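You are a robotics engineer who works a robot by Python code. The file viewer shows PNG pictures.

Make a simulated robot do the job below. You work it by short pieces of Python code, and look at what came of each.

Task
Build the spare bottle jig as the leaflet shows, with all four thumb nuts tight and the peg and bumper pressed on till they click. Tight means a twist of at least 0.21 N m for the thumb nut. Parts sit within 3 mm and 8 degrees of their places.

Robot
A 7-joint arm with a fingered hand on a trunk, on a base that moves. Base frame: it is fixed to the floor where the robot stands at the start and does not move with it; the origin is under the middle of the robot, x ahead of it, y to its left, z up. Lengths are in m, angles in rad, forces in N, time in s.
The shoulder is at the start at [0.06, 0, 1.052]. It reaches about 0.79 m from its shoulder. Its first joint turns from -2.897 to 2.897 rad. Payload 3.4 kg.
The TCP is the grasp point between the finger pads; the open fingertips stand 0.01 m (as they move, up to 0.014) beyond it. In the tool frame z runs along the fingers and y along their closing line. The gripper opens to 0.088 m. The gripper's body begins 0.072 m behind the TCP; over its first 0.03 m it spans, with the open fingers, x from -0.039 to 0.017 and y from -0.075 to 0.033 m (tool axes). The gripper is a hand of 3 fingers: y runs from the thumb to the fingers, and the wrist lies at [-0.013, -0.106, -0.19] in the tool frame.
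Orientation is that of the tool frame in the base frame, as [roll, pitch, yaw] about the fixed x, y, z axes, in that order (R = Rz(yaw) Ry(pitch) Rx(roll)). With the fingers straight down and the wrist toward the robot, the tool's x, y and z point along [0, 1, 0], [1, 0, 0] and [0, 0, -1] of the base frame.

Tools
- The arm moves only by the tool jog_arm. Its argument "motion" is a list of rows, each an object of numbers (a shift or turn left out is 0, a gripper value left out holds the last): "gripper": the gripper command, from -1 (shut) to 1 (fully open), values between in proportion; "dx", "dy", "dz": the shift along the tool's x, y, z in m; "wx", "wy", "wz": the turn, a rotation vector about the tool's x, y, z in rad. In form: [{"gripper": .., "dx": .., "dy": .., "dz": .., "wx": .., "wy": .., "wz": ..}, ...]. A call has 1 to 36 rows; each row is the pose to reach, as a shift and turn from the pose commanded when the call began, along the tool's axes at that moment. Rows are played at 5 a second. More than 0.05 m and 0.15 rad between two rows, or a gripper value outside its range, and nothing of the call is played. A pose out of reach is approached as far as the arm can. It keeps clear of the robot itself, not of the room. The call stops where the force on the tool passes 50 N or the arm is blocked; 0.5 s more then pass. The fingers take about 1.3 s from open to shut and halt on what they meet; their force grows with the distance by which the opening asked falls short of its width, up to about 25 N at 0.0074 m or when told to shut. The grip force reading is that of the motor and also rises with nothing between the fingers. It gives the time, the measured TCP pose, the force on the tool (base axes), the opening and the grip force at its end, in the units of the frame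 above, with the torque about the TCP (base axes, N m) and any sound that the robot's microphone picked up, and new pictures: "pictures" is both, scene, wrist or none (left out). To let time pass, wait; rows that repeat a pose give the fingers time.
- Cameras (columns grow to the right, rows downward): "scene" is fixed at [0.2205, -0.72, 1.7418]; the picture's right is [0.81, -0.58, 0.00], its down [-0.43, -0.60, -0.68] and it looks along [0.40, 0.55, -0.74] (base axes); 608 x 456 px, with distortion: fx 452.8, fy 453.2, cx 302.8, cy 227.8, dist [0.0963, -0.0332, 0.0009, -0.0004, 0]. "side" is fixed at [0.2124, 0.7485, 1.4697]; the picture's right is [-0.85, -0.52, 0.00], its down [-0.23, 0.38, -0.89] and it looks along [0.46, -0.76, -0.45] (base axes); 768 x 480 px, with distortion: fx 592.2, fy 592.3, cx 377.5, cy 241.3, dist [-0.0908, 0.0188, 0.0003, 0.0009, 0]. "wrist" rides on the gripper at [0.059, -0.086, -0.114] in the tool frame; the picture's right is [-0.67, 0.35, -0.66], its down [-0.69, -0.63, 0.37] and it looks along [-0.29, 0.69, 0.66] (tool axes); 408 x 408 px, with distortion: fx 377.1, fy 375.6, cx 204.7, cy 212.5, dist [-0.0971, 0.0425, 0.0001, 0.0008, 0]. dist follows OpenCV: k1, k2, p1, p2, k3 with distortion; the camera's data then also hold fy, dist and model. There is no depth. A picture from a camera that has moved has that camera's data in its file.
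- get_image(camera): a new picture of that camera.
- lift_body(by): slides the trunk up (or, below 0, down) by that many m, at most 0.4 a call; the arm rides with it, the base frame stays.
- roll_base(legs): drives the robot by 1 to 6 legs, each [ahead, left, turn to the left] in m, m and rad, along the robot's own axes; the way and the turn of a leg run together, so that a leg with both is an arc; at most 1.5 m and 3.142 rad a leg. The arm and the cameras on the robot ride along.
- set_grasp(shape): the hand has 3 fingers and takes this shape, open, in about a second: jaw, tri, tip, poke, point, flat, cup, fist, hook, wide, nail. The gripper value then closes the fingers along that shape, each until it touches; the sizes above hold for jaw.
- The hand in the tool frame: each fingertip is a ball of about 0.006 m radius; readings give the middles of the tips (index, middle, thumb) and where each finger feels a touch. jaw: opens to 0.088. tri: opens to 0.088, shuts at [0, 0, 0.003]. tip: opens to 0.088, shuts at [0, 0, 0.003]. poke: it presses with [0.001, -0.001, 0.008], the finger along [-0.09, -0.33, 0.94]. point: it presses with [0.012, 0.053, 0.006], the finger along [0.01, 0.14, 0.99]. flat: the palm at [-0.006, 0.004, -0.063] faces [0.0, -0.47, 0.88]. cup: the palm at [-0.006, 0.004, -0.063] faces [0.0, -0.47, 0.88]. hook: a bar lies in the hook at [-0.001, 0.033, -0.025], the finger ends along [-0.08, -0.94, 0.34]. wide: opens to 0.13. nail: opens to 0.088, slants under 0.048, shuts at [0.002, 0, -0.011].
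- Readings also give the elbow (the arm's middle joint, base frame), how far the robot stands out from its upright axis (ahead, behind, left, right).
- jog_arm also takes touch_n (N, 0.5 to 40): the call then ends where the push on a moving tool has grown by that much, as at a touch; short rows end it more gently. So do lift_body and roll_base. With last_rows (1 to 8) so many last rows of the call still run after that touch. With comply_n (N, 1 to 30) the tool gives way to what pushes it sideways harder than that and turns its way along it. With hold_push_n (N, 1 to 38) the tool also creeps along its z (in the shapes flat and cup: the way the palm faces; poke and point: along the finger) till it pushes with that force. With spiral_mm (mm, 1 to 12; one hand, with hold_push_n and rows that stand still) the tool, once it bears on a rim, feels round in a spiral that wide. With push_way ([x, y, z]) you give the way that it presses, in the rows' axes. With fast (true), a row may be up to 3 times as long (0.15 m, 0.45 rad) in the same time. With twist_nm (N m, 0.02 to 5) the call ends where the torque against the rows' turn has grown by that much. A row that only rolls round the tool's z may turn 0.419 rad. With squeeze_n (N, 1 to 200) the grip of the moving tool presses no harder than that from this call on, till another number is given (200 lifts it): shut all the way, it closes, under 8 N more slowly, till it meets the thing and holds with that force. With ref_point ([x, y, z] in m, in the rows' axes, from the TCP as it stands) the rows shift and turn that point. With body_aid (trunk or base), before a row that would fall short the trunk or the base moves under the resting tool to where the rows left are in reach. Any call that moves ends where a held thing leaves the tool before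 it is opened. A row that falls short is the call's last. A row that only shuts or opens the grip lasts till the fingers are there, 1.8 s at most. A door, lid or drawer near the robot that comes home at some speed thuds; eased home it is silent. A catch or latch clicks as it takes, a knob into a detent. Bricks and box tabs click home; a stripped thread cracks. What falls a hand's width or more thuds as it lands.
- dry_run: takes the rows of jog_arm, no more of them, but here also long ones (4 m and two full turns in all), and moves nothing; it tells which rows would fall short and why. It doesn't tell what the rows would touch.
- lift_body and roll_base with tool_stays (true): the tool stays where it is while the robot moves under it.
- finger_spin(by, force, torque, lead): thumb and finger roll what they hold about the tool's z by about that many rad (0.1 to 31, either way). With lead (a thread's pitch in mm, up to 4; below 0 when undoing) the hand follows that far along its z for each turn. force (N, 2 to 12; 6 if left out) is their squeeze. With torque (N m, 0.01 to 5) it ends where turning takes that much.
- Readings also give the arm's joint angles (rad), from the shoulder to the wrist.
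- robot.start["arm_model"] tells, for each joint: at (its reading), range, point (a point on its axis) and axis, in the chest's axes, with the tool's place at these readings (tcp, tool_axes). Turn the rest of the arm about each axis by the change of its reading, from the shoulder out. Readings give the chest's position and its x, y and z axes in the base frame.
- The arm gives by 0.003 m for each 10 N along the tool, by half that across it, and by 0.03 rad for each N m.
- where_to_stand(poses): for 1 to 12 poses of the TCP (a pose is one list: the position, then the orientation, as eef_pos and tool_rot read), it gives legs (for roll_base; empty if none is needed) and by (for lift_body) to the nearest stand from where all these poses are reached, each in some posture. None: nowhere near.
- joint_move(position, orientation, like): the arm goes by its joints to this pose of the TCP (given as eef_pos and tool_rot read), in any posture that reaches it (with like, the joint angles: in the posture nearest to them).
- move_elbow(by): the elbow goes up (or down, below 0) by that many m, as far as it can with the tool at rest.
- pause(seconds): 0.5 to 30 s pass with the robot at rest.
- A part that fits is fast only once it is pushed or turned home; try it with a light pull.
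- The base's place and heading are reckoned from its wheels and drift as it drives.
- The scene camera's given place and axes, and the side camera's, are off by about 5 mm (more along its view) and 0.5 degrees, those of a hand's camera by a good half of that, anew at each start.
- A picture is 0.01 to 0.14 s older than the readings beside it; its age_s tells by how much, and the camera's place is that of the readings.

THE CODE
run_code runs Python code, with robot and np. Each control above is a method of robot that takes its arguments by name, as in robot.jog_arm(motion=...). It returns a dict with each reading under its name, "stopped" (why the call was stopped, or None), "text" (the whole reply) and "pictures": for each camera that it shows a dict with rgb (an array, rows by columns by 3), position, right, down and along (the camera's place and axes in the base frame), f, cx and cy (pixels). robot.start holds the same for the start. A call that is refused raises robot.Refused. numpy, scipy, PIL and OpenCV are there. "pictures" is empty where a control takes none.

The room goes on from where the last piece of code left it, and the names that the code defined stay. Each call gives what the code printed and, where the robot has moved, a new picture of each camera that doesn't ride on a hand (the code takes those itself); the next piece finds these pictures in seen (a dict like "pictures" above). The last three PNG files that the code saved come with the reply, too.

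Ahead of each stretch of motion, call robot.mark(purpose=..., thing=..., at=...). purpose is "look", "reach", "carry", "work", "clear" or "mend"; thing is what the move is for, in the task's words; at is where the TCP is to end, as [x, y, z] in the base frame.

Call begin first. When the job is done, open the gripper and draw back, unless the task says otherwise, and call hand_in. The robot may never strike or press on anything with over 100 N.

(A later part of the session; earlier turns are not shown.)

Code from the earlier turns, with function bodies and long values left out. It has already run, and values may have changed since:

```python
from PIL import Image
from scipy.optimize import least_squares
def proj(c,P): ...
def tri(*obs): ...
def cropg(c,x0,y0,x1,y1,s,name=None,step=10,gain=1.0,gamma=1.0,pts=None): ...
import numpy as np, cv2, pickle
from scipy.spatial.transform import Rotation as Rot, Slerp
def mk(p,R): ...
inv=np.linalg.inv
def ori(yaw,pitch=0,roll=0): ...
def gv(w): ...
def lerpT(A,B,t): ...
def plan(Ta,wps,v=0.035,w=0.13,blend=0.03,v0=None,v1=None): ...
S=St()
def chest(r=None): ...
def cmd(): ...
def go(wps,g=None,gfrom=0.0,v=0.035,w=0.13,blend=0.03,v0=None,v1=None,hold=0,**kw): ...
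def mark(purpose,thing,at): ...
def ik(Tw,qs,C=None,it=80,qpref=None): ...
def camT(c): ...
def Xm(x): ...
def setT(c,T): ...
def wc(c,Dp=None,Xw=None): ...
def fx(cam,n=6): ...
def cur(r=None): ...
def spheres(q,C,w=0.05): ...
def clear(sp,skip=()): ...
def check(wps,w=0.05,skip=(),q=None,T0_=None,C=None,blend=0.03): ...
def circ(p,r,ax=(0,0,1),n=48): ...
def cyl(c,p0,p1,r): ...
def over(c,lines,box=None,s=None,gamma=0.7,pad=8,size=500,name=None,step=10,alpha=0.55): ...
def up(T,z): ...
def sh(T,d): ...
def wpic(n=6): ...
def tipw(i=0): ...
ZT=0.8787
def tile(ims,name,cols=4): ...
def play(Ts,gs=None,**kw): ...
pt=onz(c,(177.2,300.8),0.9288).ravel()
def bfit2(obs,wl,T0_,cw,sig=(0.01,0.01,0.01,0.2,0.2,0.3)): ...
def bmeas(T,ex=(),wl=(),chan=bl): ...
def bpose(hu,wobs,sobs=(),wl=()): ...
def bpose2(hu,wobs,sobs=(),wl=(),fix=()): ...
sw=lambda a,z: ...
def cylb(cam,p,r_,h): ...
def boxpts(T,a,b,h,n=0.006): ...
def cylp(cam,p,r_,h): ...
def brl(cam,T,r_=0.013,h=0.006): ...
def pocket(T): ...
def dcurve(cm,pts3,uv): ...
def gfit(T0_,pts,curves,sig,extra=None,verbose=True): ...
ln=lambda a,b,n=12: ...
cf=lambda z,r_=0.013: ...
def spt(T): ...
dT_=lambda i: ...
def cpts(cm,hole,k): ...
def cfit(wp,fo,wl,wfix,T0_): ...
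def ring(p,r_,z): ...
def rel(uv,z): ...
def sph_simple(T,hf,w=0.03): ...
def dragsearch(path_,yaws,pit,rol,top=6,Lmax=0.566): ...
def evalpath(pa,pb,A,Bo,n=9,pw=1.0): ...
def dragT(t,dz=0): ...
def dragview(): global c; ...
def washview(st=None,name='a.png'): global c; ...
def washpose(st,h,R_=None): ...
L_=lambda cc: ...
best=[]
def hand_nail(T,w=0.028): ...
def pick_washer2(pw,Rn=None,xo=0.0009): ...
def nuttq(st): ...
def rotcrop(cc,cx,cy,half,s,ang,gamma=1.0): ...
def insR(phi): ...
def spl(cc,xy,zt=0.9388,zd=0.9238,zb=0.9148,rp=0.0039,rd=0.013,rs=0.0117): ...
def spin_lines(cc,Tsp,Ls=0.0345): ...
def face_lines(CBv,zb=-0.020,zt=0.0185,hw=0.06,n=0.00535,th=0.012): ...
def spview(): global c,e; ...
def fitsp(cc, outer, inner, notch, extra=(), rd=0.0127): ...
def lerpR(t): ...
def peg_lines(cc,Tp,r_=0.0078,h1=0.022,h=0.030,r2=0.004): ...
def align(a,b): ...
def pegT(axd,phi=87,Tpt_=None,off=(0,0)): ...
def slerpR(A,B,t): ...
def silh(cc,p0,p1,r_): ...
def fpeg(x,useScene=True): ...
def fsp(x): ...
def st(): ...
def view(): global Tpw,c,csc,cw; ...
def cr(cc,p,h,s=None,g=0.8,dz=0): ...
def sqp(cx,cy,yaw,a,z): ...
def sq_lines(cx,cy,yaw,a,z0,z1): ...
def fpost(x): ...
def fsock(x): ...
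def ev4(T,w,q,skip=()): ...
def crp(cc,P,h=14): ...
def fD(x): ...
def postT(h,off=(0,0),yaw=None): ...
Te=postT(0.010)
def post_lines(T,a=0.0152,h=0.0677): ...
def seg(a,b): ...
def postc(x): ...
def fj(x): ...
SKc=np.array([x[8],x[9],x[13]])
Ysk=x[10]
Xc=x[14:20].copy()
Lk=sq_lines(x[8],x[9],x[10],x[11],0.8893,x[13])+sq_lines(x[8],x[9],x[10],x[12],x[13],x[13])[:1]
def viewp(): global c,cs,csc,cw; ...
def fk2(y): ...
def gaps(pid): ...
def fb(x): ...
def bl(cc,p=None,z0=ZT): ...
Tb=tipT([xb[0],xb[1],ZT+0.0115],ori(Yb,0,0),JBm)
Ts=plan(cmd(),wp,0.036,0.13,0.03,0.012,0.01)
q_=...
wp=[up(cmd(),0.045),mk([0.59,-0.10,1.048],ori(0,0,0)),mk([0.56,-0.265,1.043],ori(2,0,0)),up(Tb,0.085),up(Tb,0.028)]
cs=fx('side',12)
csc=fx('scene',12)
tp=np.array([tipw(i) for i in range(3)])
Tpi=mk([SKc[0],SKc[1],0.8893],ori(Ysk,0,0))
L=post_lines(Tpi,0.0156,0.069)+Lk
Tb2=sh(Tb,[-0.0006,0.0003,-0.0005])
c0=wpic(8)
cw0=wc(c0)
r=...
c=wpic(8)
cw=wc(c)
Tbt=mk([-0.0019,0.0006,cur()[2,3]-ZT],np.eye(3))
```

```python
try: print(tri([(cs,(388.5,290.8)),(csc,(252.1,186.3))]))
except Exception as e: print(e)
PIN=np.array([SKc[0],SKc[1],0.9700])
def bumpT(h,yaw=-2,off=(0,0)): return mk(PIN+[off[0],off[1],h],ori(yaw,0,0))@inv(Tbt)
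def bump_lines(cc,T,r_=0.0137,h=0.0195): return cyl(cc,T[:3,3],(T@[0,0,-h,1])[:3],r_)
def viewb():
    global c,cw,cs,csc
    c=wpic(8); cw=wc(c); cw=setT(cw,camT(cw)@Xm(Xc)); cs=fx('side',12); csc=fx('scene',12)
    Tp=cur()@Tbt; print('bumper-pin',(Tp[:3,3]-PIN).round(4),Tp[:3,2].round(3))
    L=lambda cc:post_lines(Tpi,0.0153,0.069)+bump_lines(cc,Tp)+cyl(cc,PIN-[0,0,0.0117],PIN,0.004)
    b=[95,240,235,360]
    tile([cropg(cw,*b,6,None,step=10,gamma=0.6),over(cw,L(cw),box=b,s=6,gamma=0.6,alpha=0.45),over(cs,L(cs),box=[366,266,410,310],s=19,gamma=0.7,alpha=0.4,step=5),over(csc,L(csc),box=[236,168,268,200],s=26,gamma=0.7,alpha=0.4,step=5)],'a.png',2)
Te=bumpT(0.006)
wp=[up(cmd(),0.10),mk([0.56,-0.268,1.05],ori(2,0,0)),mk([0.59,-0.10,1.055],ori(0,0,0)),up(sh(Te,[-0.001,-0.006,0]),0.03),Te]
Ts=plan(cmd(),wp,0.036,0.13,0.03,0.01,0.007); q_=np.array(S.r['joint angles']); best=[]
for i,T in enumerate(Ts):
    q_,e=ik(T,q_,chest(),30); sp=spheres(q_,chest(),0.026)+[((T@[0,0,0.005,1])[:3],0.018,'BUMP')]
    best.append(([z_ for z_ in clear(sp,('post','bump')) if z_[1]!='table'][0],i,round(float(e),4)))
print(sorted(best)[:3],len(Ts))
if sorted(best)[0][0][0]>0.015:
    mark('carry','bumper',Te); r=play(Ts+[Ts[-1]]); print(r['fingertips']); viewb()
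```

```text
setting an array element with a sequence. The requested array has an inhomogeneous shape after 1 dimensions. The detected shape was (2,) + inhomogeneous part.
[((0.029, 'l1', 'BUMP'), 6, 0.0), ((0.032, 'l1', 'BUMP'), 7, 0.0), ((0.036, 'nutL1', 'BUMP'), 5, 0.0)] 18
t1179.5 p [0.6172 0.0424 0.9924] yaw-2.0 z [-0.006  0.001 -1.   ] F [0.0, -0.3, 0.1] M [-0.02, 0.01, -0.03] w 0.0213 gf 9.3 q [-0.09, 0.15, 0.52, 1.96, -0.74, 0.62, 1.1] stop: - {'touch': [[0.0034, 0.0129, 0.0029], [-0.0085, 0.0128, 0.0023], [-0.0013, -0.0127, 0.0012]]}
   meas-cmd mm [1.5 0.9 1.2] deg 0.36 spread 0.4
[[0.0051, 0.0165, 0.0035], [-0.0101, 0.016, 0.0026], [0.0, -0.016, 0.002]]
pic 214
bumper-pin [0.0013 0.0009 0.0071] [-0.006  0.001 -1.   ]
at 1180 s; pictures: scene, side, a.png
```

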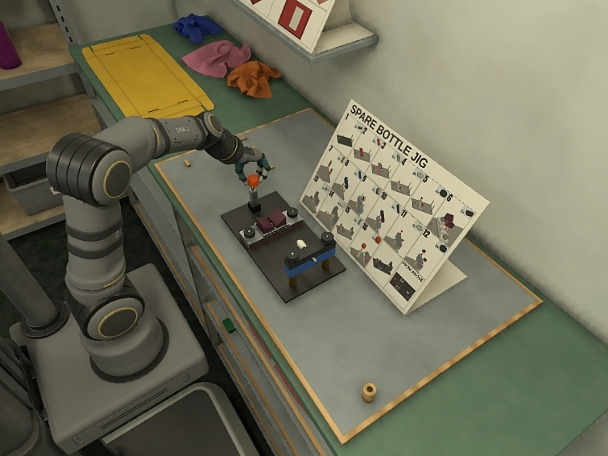

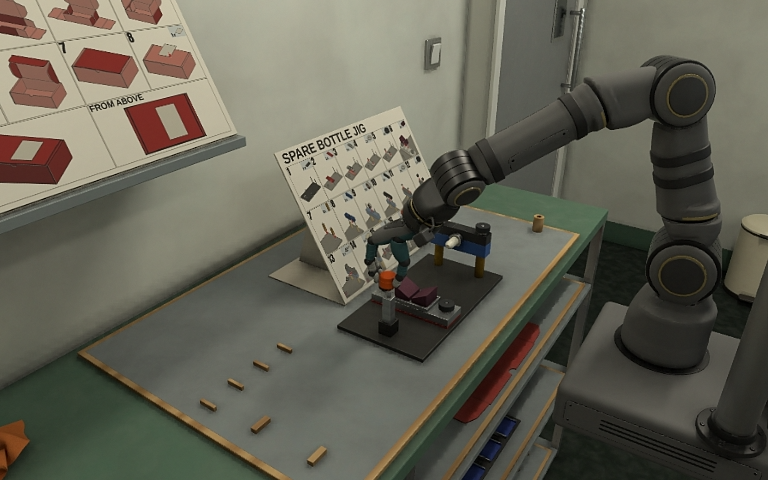

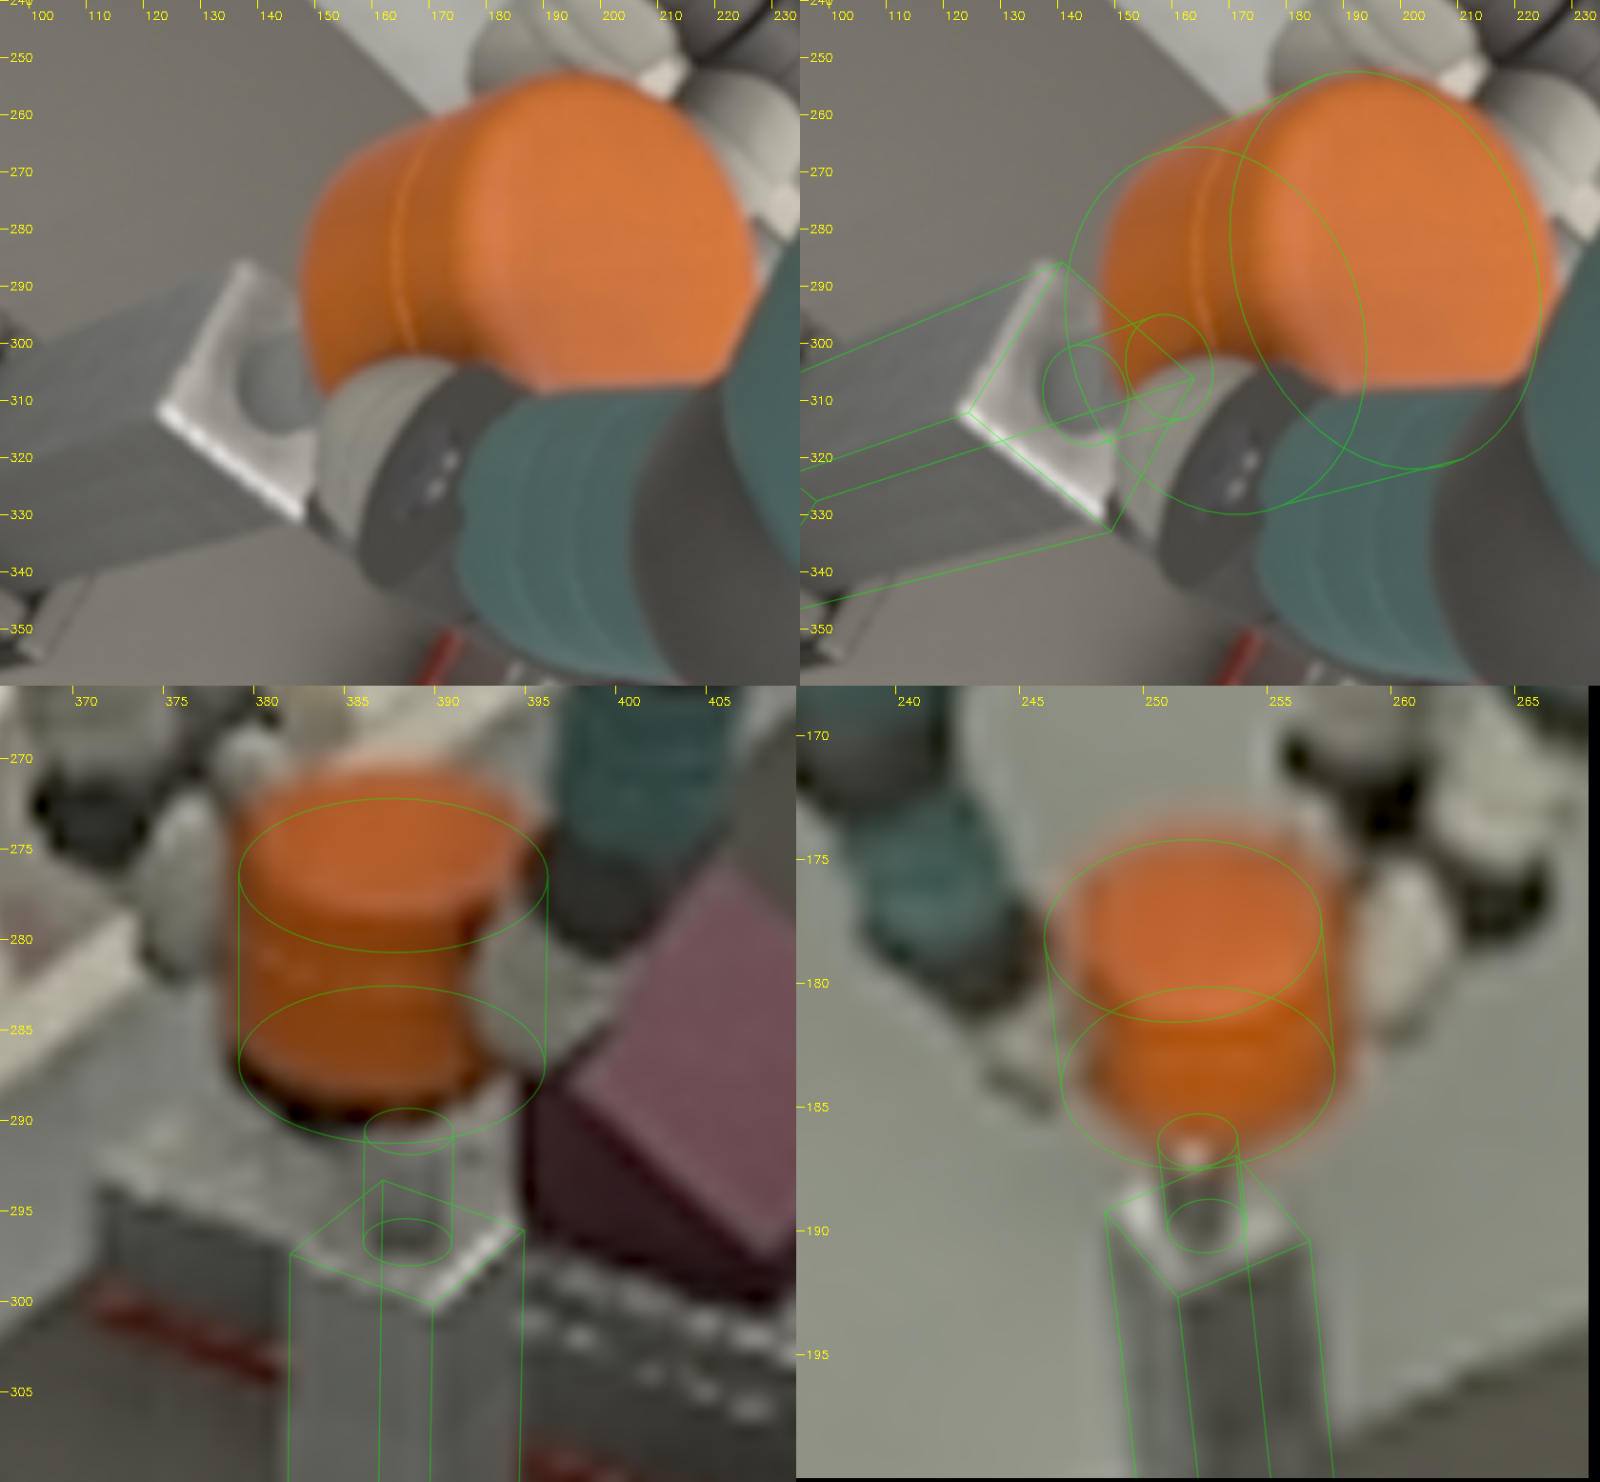

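```python
Tp0=cur()@Tbt
def fbp(y):
    T=mk(Tp0[:3,3]+y[:3],Rot.from_rotvec([y[3],y[4],0]).as_matrix()@Tp0[:3,:3]); R_=y[5]; h=y[6]; a=T[:3,2]; cc=setT(cw,camT(cw)@Xm(y[7:13])); r_=[]
    bot=circ(T[:3,3],R_-0.0003,a,n=96); top=circ(T[:3,3]-a*(h-0.0006),R_-0.0006,a,n=96)
    def E(cm,l,pts,sg,off=0): r_.extend([dcurve(cm,l,np.array(p)-off)/sg for p in pts])
    def Es(cm,pts,sg,off=0):
        sl=silh(cm,T[:3,3],T[:3,3]-a*h,R_); r_.extend([min([dcurve(cm,l,np.array(p)-off) for l in sl],key=abs)/sg for p in pts])
    E(cc,bot,[(147.4,290),(149,278),(155,269.5),(148.5,301),(151.5,309)],0.6); E(cc,top,[(196,252.5),(207,255),(217,264),(224,277),(227.3,290)],0.6); Es(cc,[(166,263),(180,256.7)],0.6)
    px,py=y[13:15]; B=sqp(px,py,Ysk+y[15],0.0153,0.9583)
    r_.extend(((proj(cc,B[[3,2,0]])-[(122.0,311.8),(137.5,285.0),(147.7,332.3)])/0.7).ravel()); E(cc,circ([px,py,0.9583],0.004,[0,0,1],n=64),[(136.3,306),(139,313.5),(144,316),(140,299)],0.7)
    o=y[16:18]; Es(cs,[(378.3,284),(378.3,279)],0.3,o); E(cs,top,[(387.2,270.2),(381,272),(393.5,272)],0.4,o); E(cs,bot,[(387,289.8),(381.5,288.8),(392,288.9)],0.4,o)
    r_.extend(((proj(cs,B[[2,3,0]])+o-[(381.9,297.3),(389.8,300.3),(394.9,296.0)])/0.3).ravel())
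    o=y[18:20]; Es(csc,[(247.0,181),(258.3,180)],0.3,o); E(csc,top,[(252.5,173.6),(248.3,175.3),(256.6,175)],0.4,o); E(csc,bot,[(249.5,186),(256,186.2)],0.4,o)
    r_.extend(((proj(csc,B[[3,0,1]])+o-[(248.4,189.1),(251.4,192.5),(256.6,190.3)])/0.3).ravel())
    r_.extend(y[7:10]/0.001); r_.extend(y[10:13]/0.003); r_.extend((y[13:15]-SKc[:2])/0.0005); r_.append(y[15]/1.5); r_.extend(y[16:20]/0.3); r_.extend(y[3:5]/0.06); r_.append((R_-0.0135)/0.0005); r_.append((h-0.0197)/0.0006)
    Tt=inv(cur())@T; m=(Tt@[0,0,-0.0125,1])[:3]; r_.extend([(m[0]+0.0022)/0.001,(m[1]-0.0008)/0.001])
    return np.array(r_)
y0=np.r_[np.zeros(5),0.0135,0.0197,np.zeros(6),SKc[:2],0,np.zeros(4)]
sj=least_squares(fbp,y0,x_scale=np.r_[[.001]*3,.01,.01,.001,.001,[.001]*3,[.003]*3,.001,.001,1,[.3]*4],loss='soft_l1'); y=sj.x; print(y.round(4)); print(fbp(y).round(1)); print(np.sqrt(np.diag(np.linalg.inv(sj.jac.T@sj.jac)))[:5])
T=mk(Tp0[:3,3]+y[:3],Rot.from_rotvec([y[3],y[4],0]).as_matrix()@Tp0[:3,:3]); print('bumper-pin',(T[:3,3]-[y[13],y[14],PIN[2]]).round(4),T[:3,2].round(3)); print((inv(cur())@T).round(4))
```

```text
[ 0.0022 -0.0015  0.0018 -0.0246 -0.0639  0.0136  0.0198  0.0007 -0.0002 -0.001  -0.0006  0.0009 -0.0006  0.6164  0.0399  1.0119 -0.1052 -0.1186
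 -0.0141 -0.0765]
[-0.8  0.7  0.2 -0.4 -0.1 -0.1  0.2 -0.9 -1.2  0.5 -0.5 -0.3  0.7 -0.4  1.3 -0.  -0.1 -0.7  1.2  1.8  1.2 -1.1  0.6  1.4  1.3  0.3  1.   0.4  1.
  0.1 -0.4  0.4 -0.1 -0.4 -0.7 -0.1  0.5 -0.2  0.6  0.   0.3 -0.3  0.3 -0.2 -0.  -0.   0.1  0.3 -0.3  0.7 -0.2 -1.  -0.2  0.3 -0.2  0.1  0.7  0.7
 -0.4 -0.4 -0.  -0.3 -0.4 -1.1  0.3  0.2 -0.9  1.3]
[0.0006 0.0006 0.0006 0.0349 0.0455]
bumper-pin [ 0.0035 -0.0009  0.0089] [ 0.058 -0.024 -0.998]
[[ 0.9998  0.0006 -0.0223 -0.0033]
 [ 0.0008  0.9979  0.0647  0.0029]
 [ 0.0223 -0.0647  0.9977  0.0134]
 [ 0.      0.      0.      1.    ]]
at 1180 s; pictures: none, as the robot has not moved
```

```python
Tb_=mk(Tp0[:3,3]+[0.0017,-0.0013,0.0018],Rot.from_rotvec([-0.012,-0.03,0]).as_matrix()@Tp0[:3,:3]); Tbt=inv(cur())@Tb_
PIN[:2]=y[13:15]
Tw=mk(PIN+[0,0,0.003],ori(-2,0,0)); Tn=Tw@inv(Tbt)@inv(cur())@cmd(); print((Tn[:3,3]-cmd()[:3,3]).round(4))
Ts=[lerpT(cmd(),Tn,0.5),Tn,Tn]+[up(Tn,-d) for d in np.arange(0.0015,0.0166,0.0015)]
mark('work','bumper',up(Tn,-0.0147))
r=play(Ts,touch_n=3.5); print(r['stopped'],r.get('heard'))
viewb()
```

```text
[-0.0027  0.0006 -0.0058]
t1183.0 p [0.614  0.0431 0.9722] yaw-2.1 z [-0.025  0.012 -1.   ] F [0.2, -0.1, -1.0] M [-0.02, 0.0, 0.01] w 0.0205 gf 13.0 q [-0.1, 0.18, 0.5, 1.99, -0.78, 0.58, 1.15] stop: stopped in row 14: the force on the tool changed by as much as was asked; the commanded po {'touch': [[0.0047, 0.0115, 0.002], [-0.0074, 0.0122, 0.0033], [-0.001, -0.0128, 0.0011]], 'heard': 'snap'}
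   meas-cmd mm [0.9 1.  1. ] deg 0.13 spread 0.7
stopped in row 14: the force on the tool changed by as much as was asked; the commanded pose now lies on the row's line, as far along as the tool got snap
pic 215
bumper-pin [-0.0005  0.0002 -0.0113] [ 0.005  0.    -1.   ]
at 1183 s; pictures: scene, side, a.png
```

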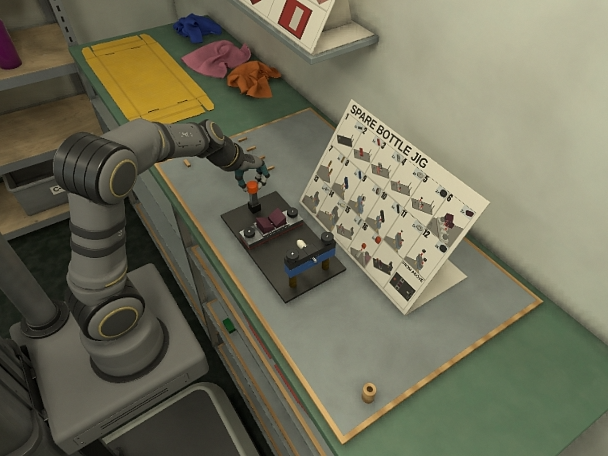

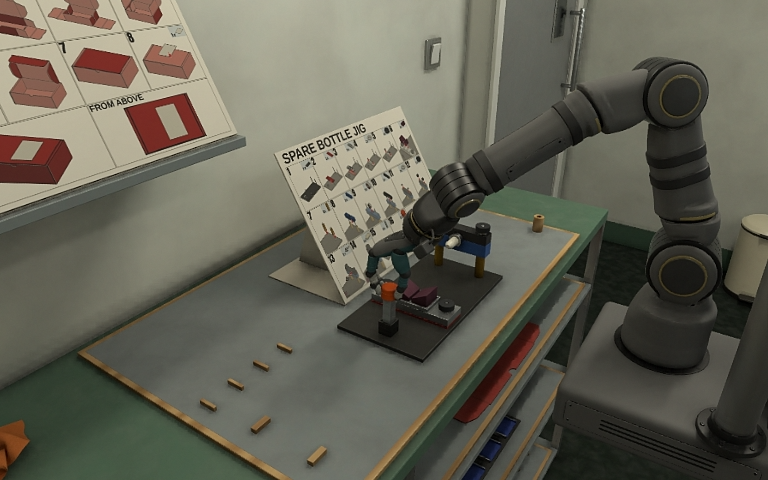

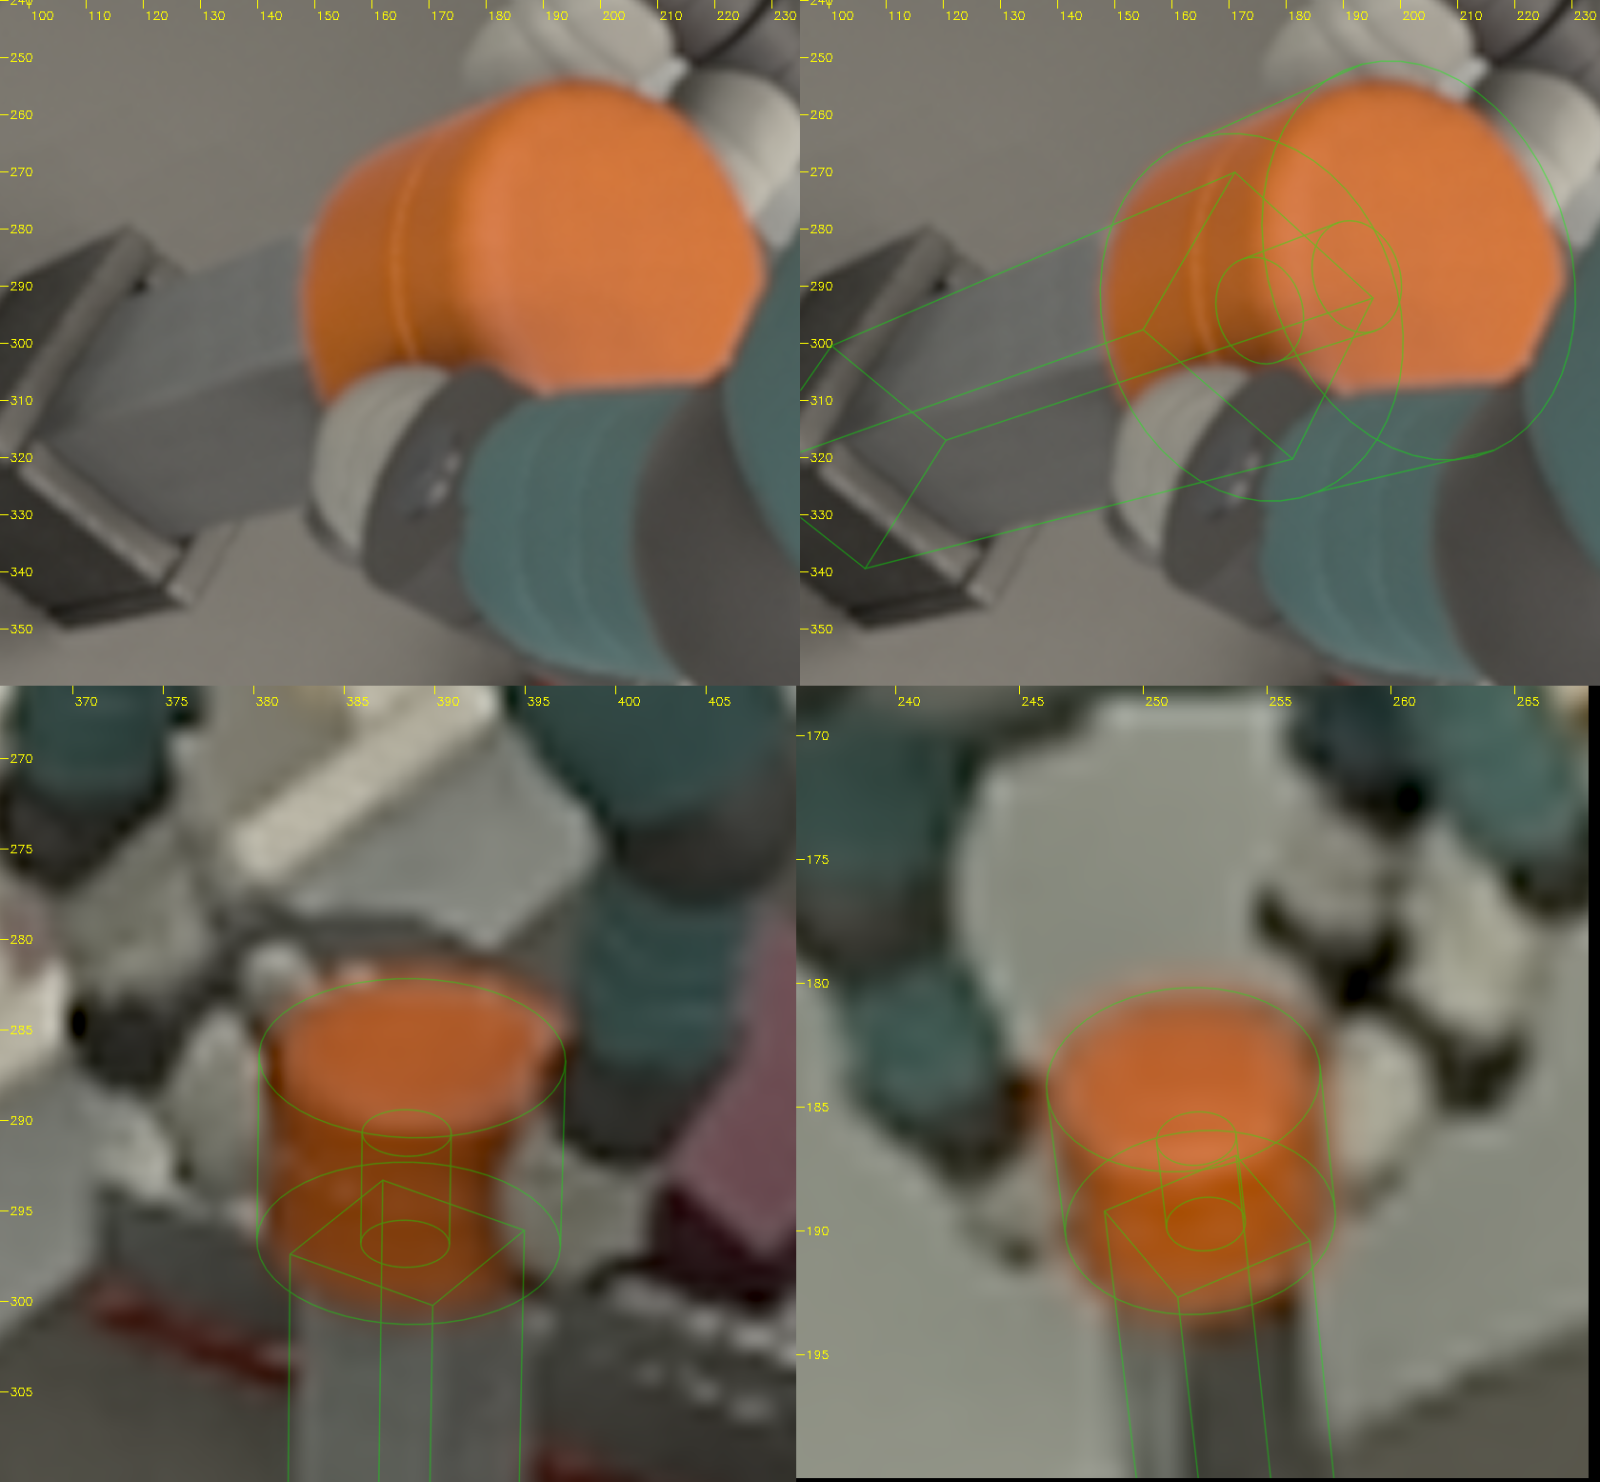

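```python
T1=cmd()
r=play([up(T1,-d) for d in (0.0015,0.003,0.0045,0.006,0.0075)],touch_n=11); print(r['stopped'],r.get('heard')); Thome=cur().copy(); print('bumper-pin',((cur()@Tbt)[:3,3]-PIN).round(4))
cA=wpic(8); sA=fx('side',12)
T1=cmd()
r=play([up(T1,d) for d in (0.002,0.004,0.006,0.007,0.007)],touch_n=10); print(r['stopped'],r.get('heard'),r.get('mean force'))
viewb()
b=[95,240,235,360]
tile([cropg(cA,*b,6,None,step=10,gamma=0.6),cropg(c,*b,6,None,step=10,gamma=0.6),cropg(sA,366,270,410,340,12,None,step=5,gamma=0.6),cropg(cs,366,270,410,340,12,None,step=5,gamma=0.6)],'a.png',2)
```

```text
t1184.9 p [0.6136 0.0426 0.9709] yaw-2.1 z [-0.022  0.013 -1.   ] F [0.6, 0.2, 2.5] M [-0.01, -0.01, 0.03] w 0.0214 gf 12.9 q [-0.11, 0.18, 0.5, 1.99, -0.79, 0.58, 1.16] stop: stopped in row 5: the force on the tool changed by as much as was asked; the commanded pos {'touch': [[0.0043, 0.0125, 0.0018], [-0.0081, 0.0122, 0.0019], [-0.001, -0.0137, 0.0013]]}
   meas-cmd mm [0.1 1.2 1.3] deg 0.27 spread 0.6
stopped in row 5: the force on the tool changed by as much as was asked; the commanded pose now lies on the row's line, as far along as the tool got None
bumper-pin [-0.0009 -0.0003 -0.0126]
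pic 216
t1186.2 p [0.614  0.0418 0.9769] yaw-2.1 z [-0.023  0.012 -1.   ] F [0.8, 0.0, -0.1] M [-0.02, -0.07, -0.01] w 0.0215 gf 9.0 q [-0.1, 0.17, 0.5, 1.98, -0.76, 0.59, 1.13] stop: - {'touch': [[0.0041, 0.0116, 0.0023], [-0.0079, 0.0123, 0.0033], [-0.001, -0.0127, 0.0014]]}
   meas-cmd mm [0.5 0.3 0.2] deg 0.22 spread 0.5
None None None
pic 217
bumper-pin [-0.0005 -0.0011 -0.0066] [ 0.007  0.    -1.   ]
at 1186 s; pictures: scene, side, a.png
```

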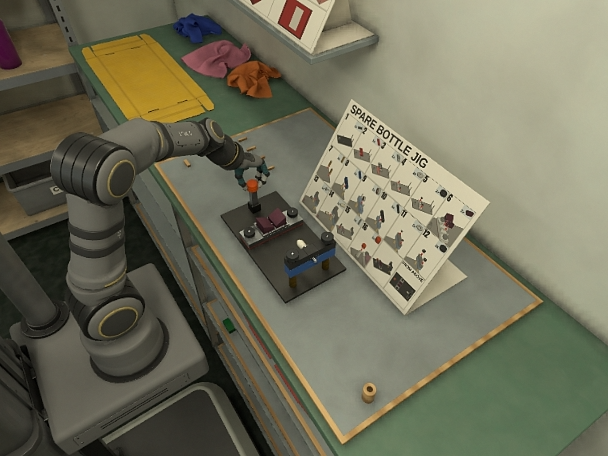

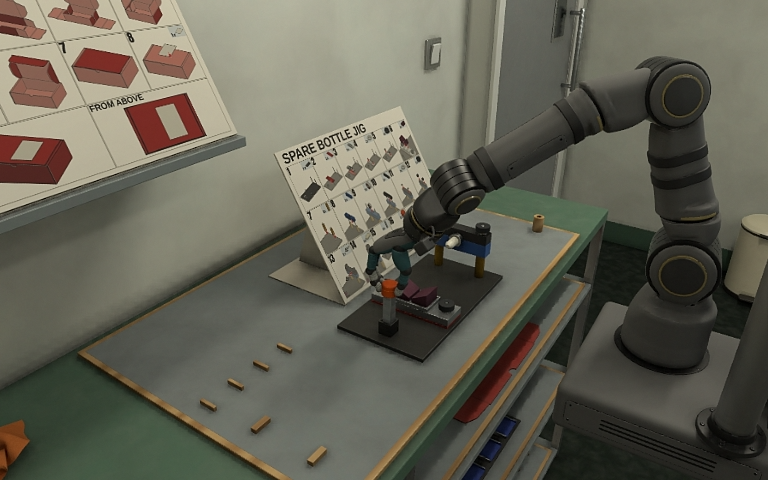

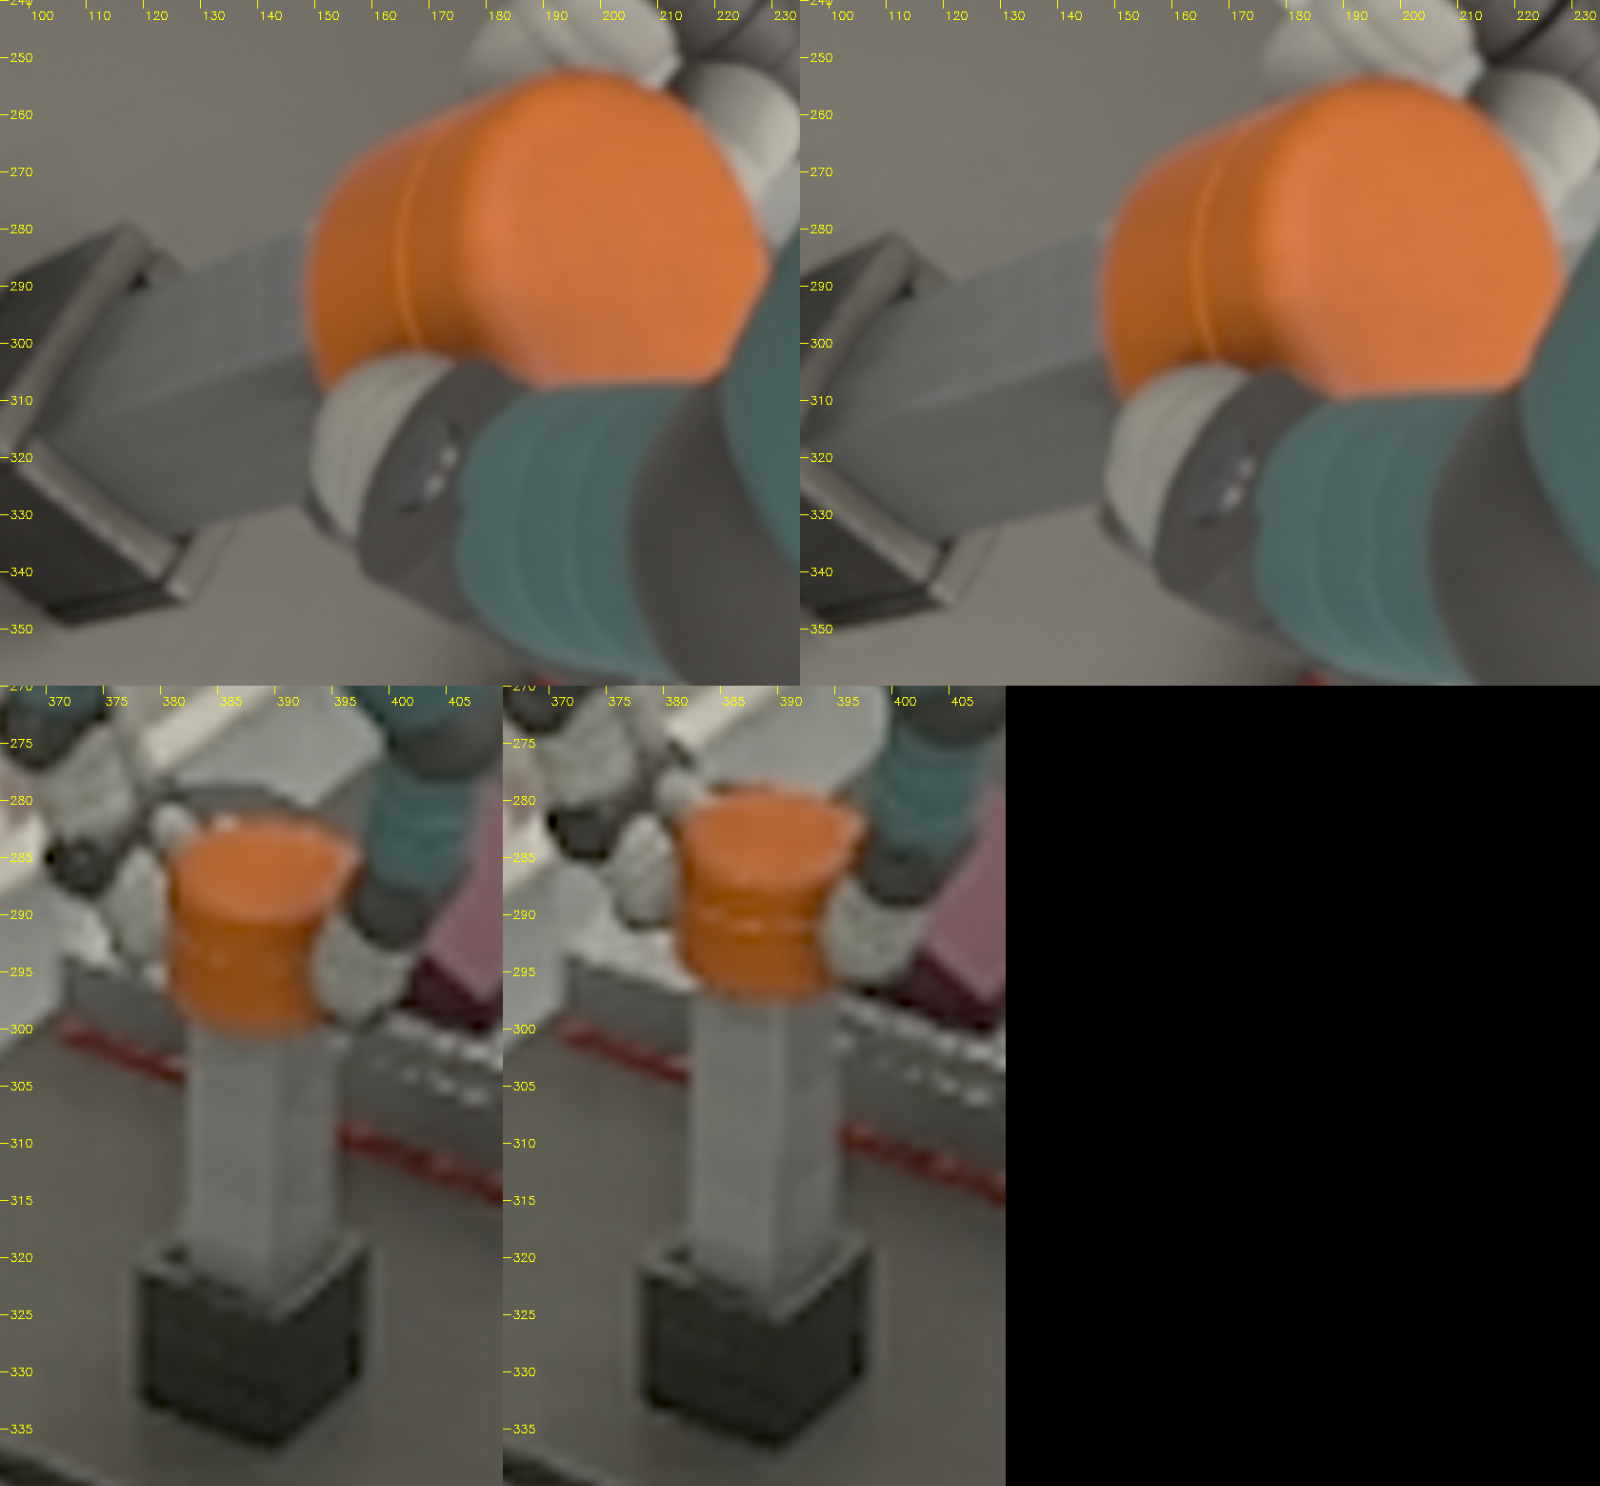

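```python
T1=sh(cmd(),[0.0004,0.0004,0])
mark('work','bumper',Thome)
r=play([up(T1,-d) for d in (0.002,0.004,0.0055,0.007,0.0085,0.010,0.0115)],touch_n=6); print(r['stopped'],r.get('heard')); dz=((cur()@Tbt)[:3,3]-PIN); print('bumper-pin',dz.round(4))
if r['stopped'] and dz[2]<-0.0105:
    Tend=mk([0.50,0.05,1.11],ori(-2,0,0))
    mark('clear','bumper',Tend)
    r=play([cmd()],[gv(0.05)]); print(r.get('touch'))
    wp=[up(cmd(),0.05),Tend]; check(wp,w=0.05,skip=('post','bump'))
    r=go(wp,v=0.032,blend=0.025,v0=0.012,v1=0.012)
c=wpic(8); cw=wc(c); cs=fx('side',16); csc=fx('scene',16)
tile([cropg(cs,325,195,525,370,7,None,step=0,gamma=0.7)],'a.png',1)
tile([cropg(csc,210,165,360,315,9,None,step=0,gamma=0.7)],'b.png',1)
Image.fromarray(cv2.resize(c['rgb'].astype(np.uint8),None,fx=2,fy=2,interpolation=cv2.INTER_CUBIC)).save('c.png')
```

```text
t1188.2 p [0.6145 0.0427 0.9711] yaw-2.1 z [-0.022  0.012 -1.   ] F [0.2, 0.3, 3.1] M [-0.01, -0.01, 0.01] w 0.0206 gf 13.3 q [-0.11, 0.18, 0.49, 1.99, -0.79, 0.58, 1.16] stop: stopped in row 7: the force on the tool changed by as much as was asked; the commanded pos {'touch': [[0.0025, 0.0123, 0.0015], [-0.0068, 0.0128, 0.0032], [-0.0009, -0.013, 0.0005]]}
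   meas-cmd mm [0.9 0.4 1.6] deg 0.32 spread 0.5
stopped in row 7: the force on the tool changed by as much as was asked; the commanded pose now lies on the row's line, as far along as the tool got None
bumper-pin [ 0.     -0.0002 -0.0124]
t1189.8 p [0.614  0.0426 0.97  ] yaw-2.0 z [-0.024  0.012 -1.   ] F [-0.6, 0.3, -0.7] M [0.01, -0.02, -0.02] w 0.0483 gf 0.1 q [-0.11, 0.18, 0.49, 1.99, -0.79, 0.58, 1.16] stop: - {'mean force': [0.07, 0.1, 0.84]}
   meas-cmd mm [0.4 0.4 0.4] deg 0.21 spread 0.6
None
rows 8 ikerr 0.0000 q [-0.14 -0.38  0.54  2.03 -0.26  0.94  0.8 ] [(0.086, 'sock', 'finger', 0), (0.091, 'cradle', 'finger', 0), (0.11, 's2', 'finger', 0), (0.114, 's1', 'thumb', 0)]
t1192.1 p [0.5001 0.0489 1.1101] yaw-2.2 z [ 0.003  0.003 -1.   ] F [0.1, -0.4, 0.9] M [0.02, -0.03, -0.01] w 0.0485 gf 0.0 q [-0.16, -0.37, 0.52, 2.03, -0.27, 0.94, 0.81] stop: - {}
   meas-cmd mm [ 0.  -1.1  0.1] deg 0.29 spread 0.7
pic 218
at 1192 s; pictures: scene, side, a.png, b.png, c.png
```

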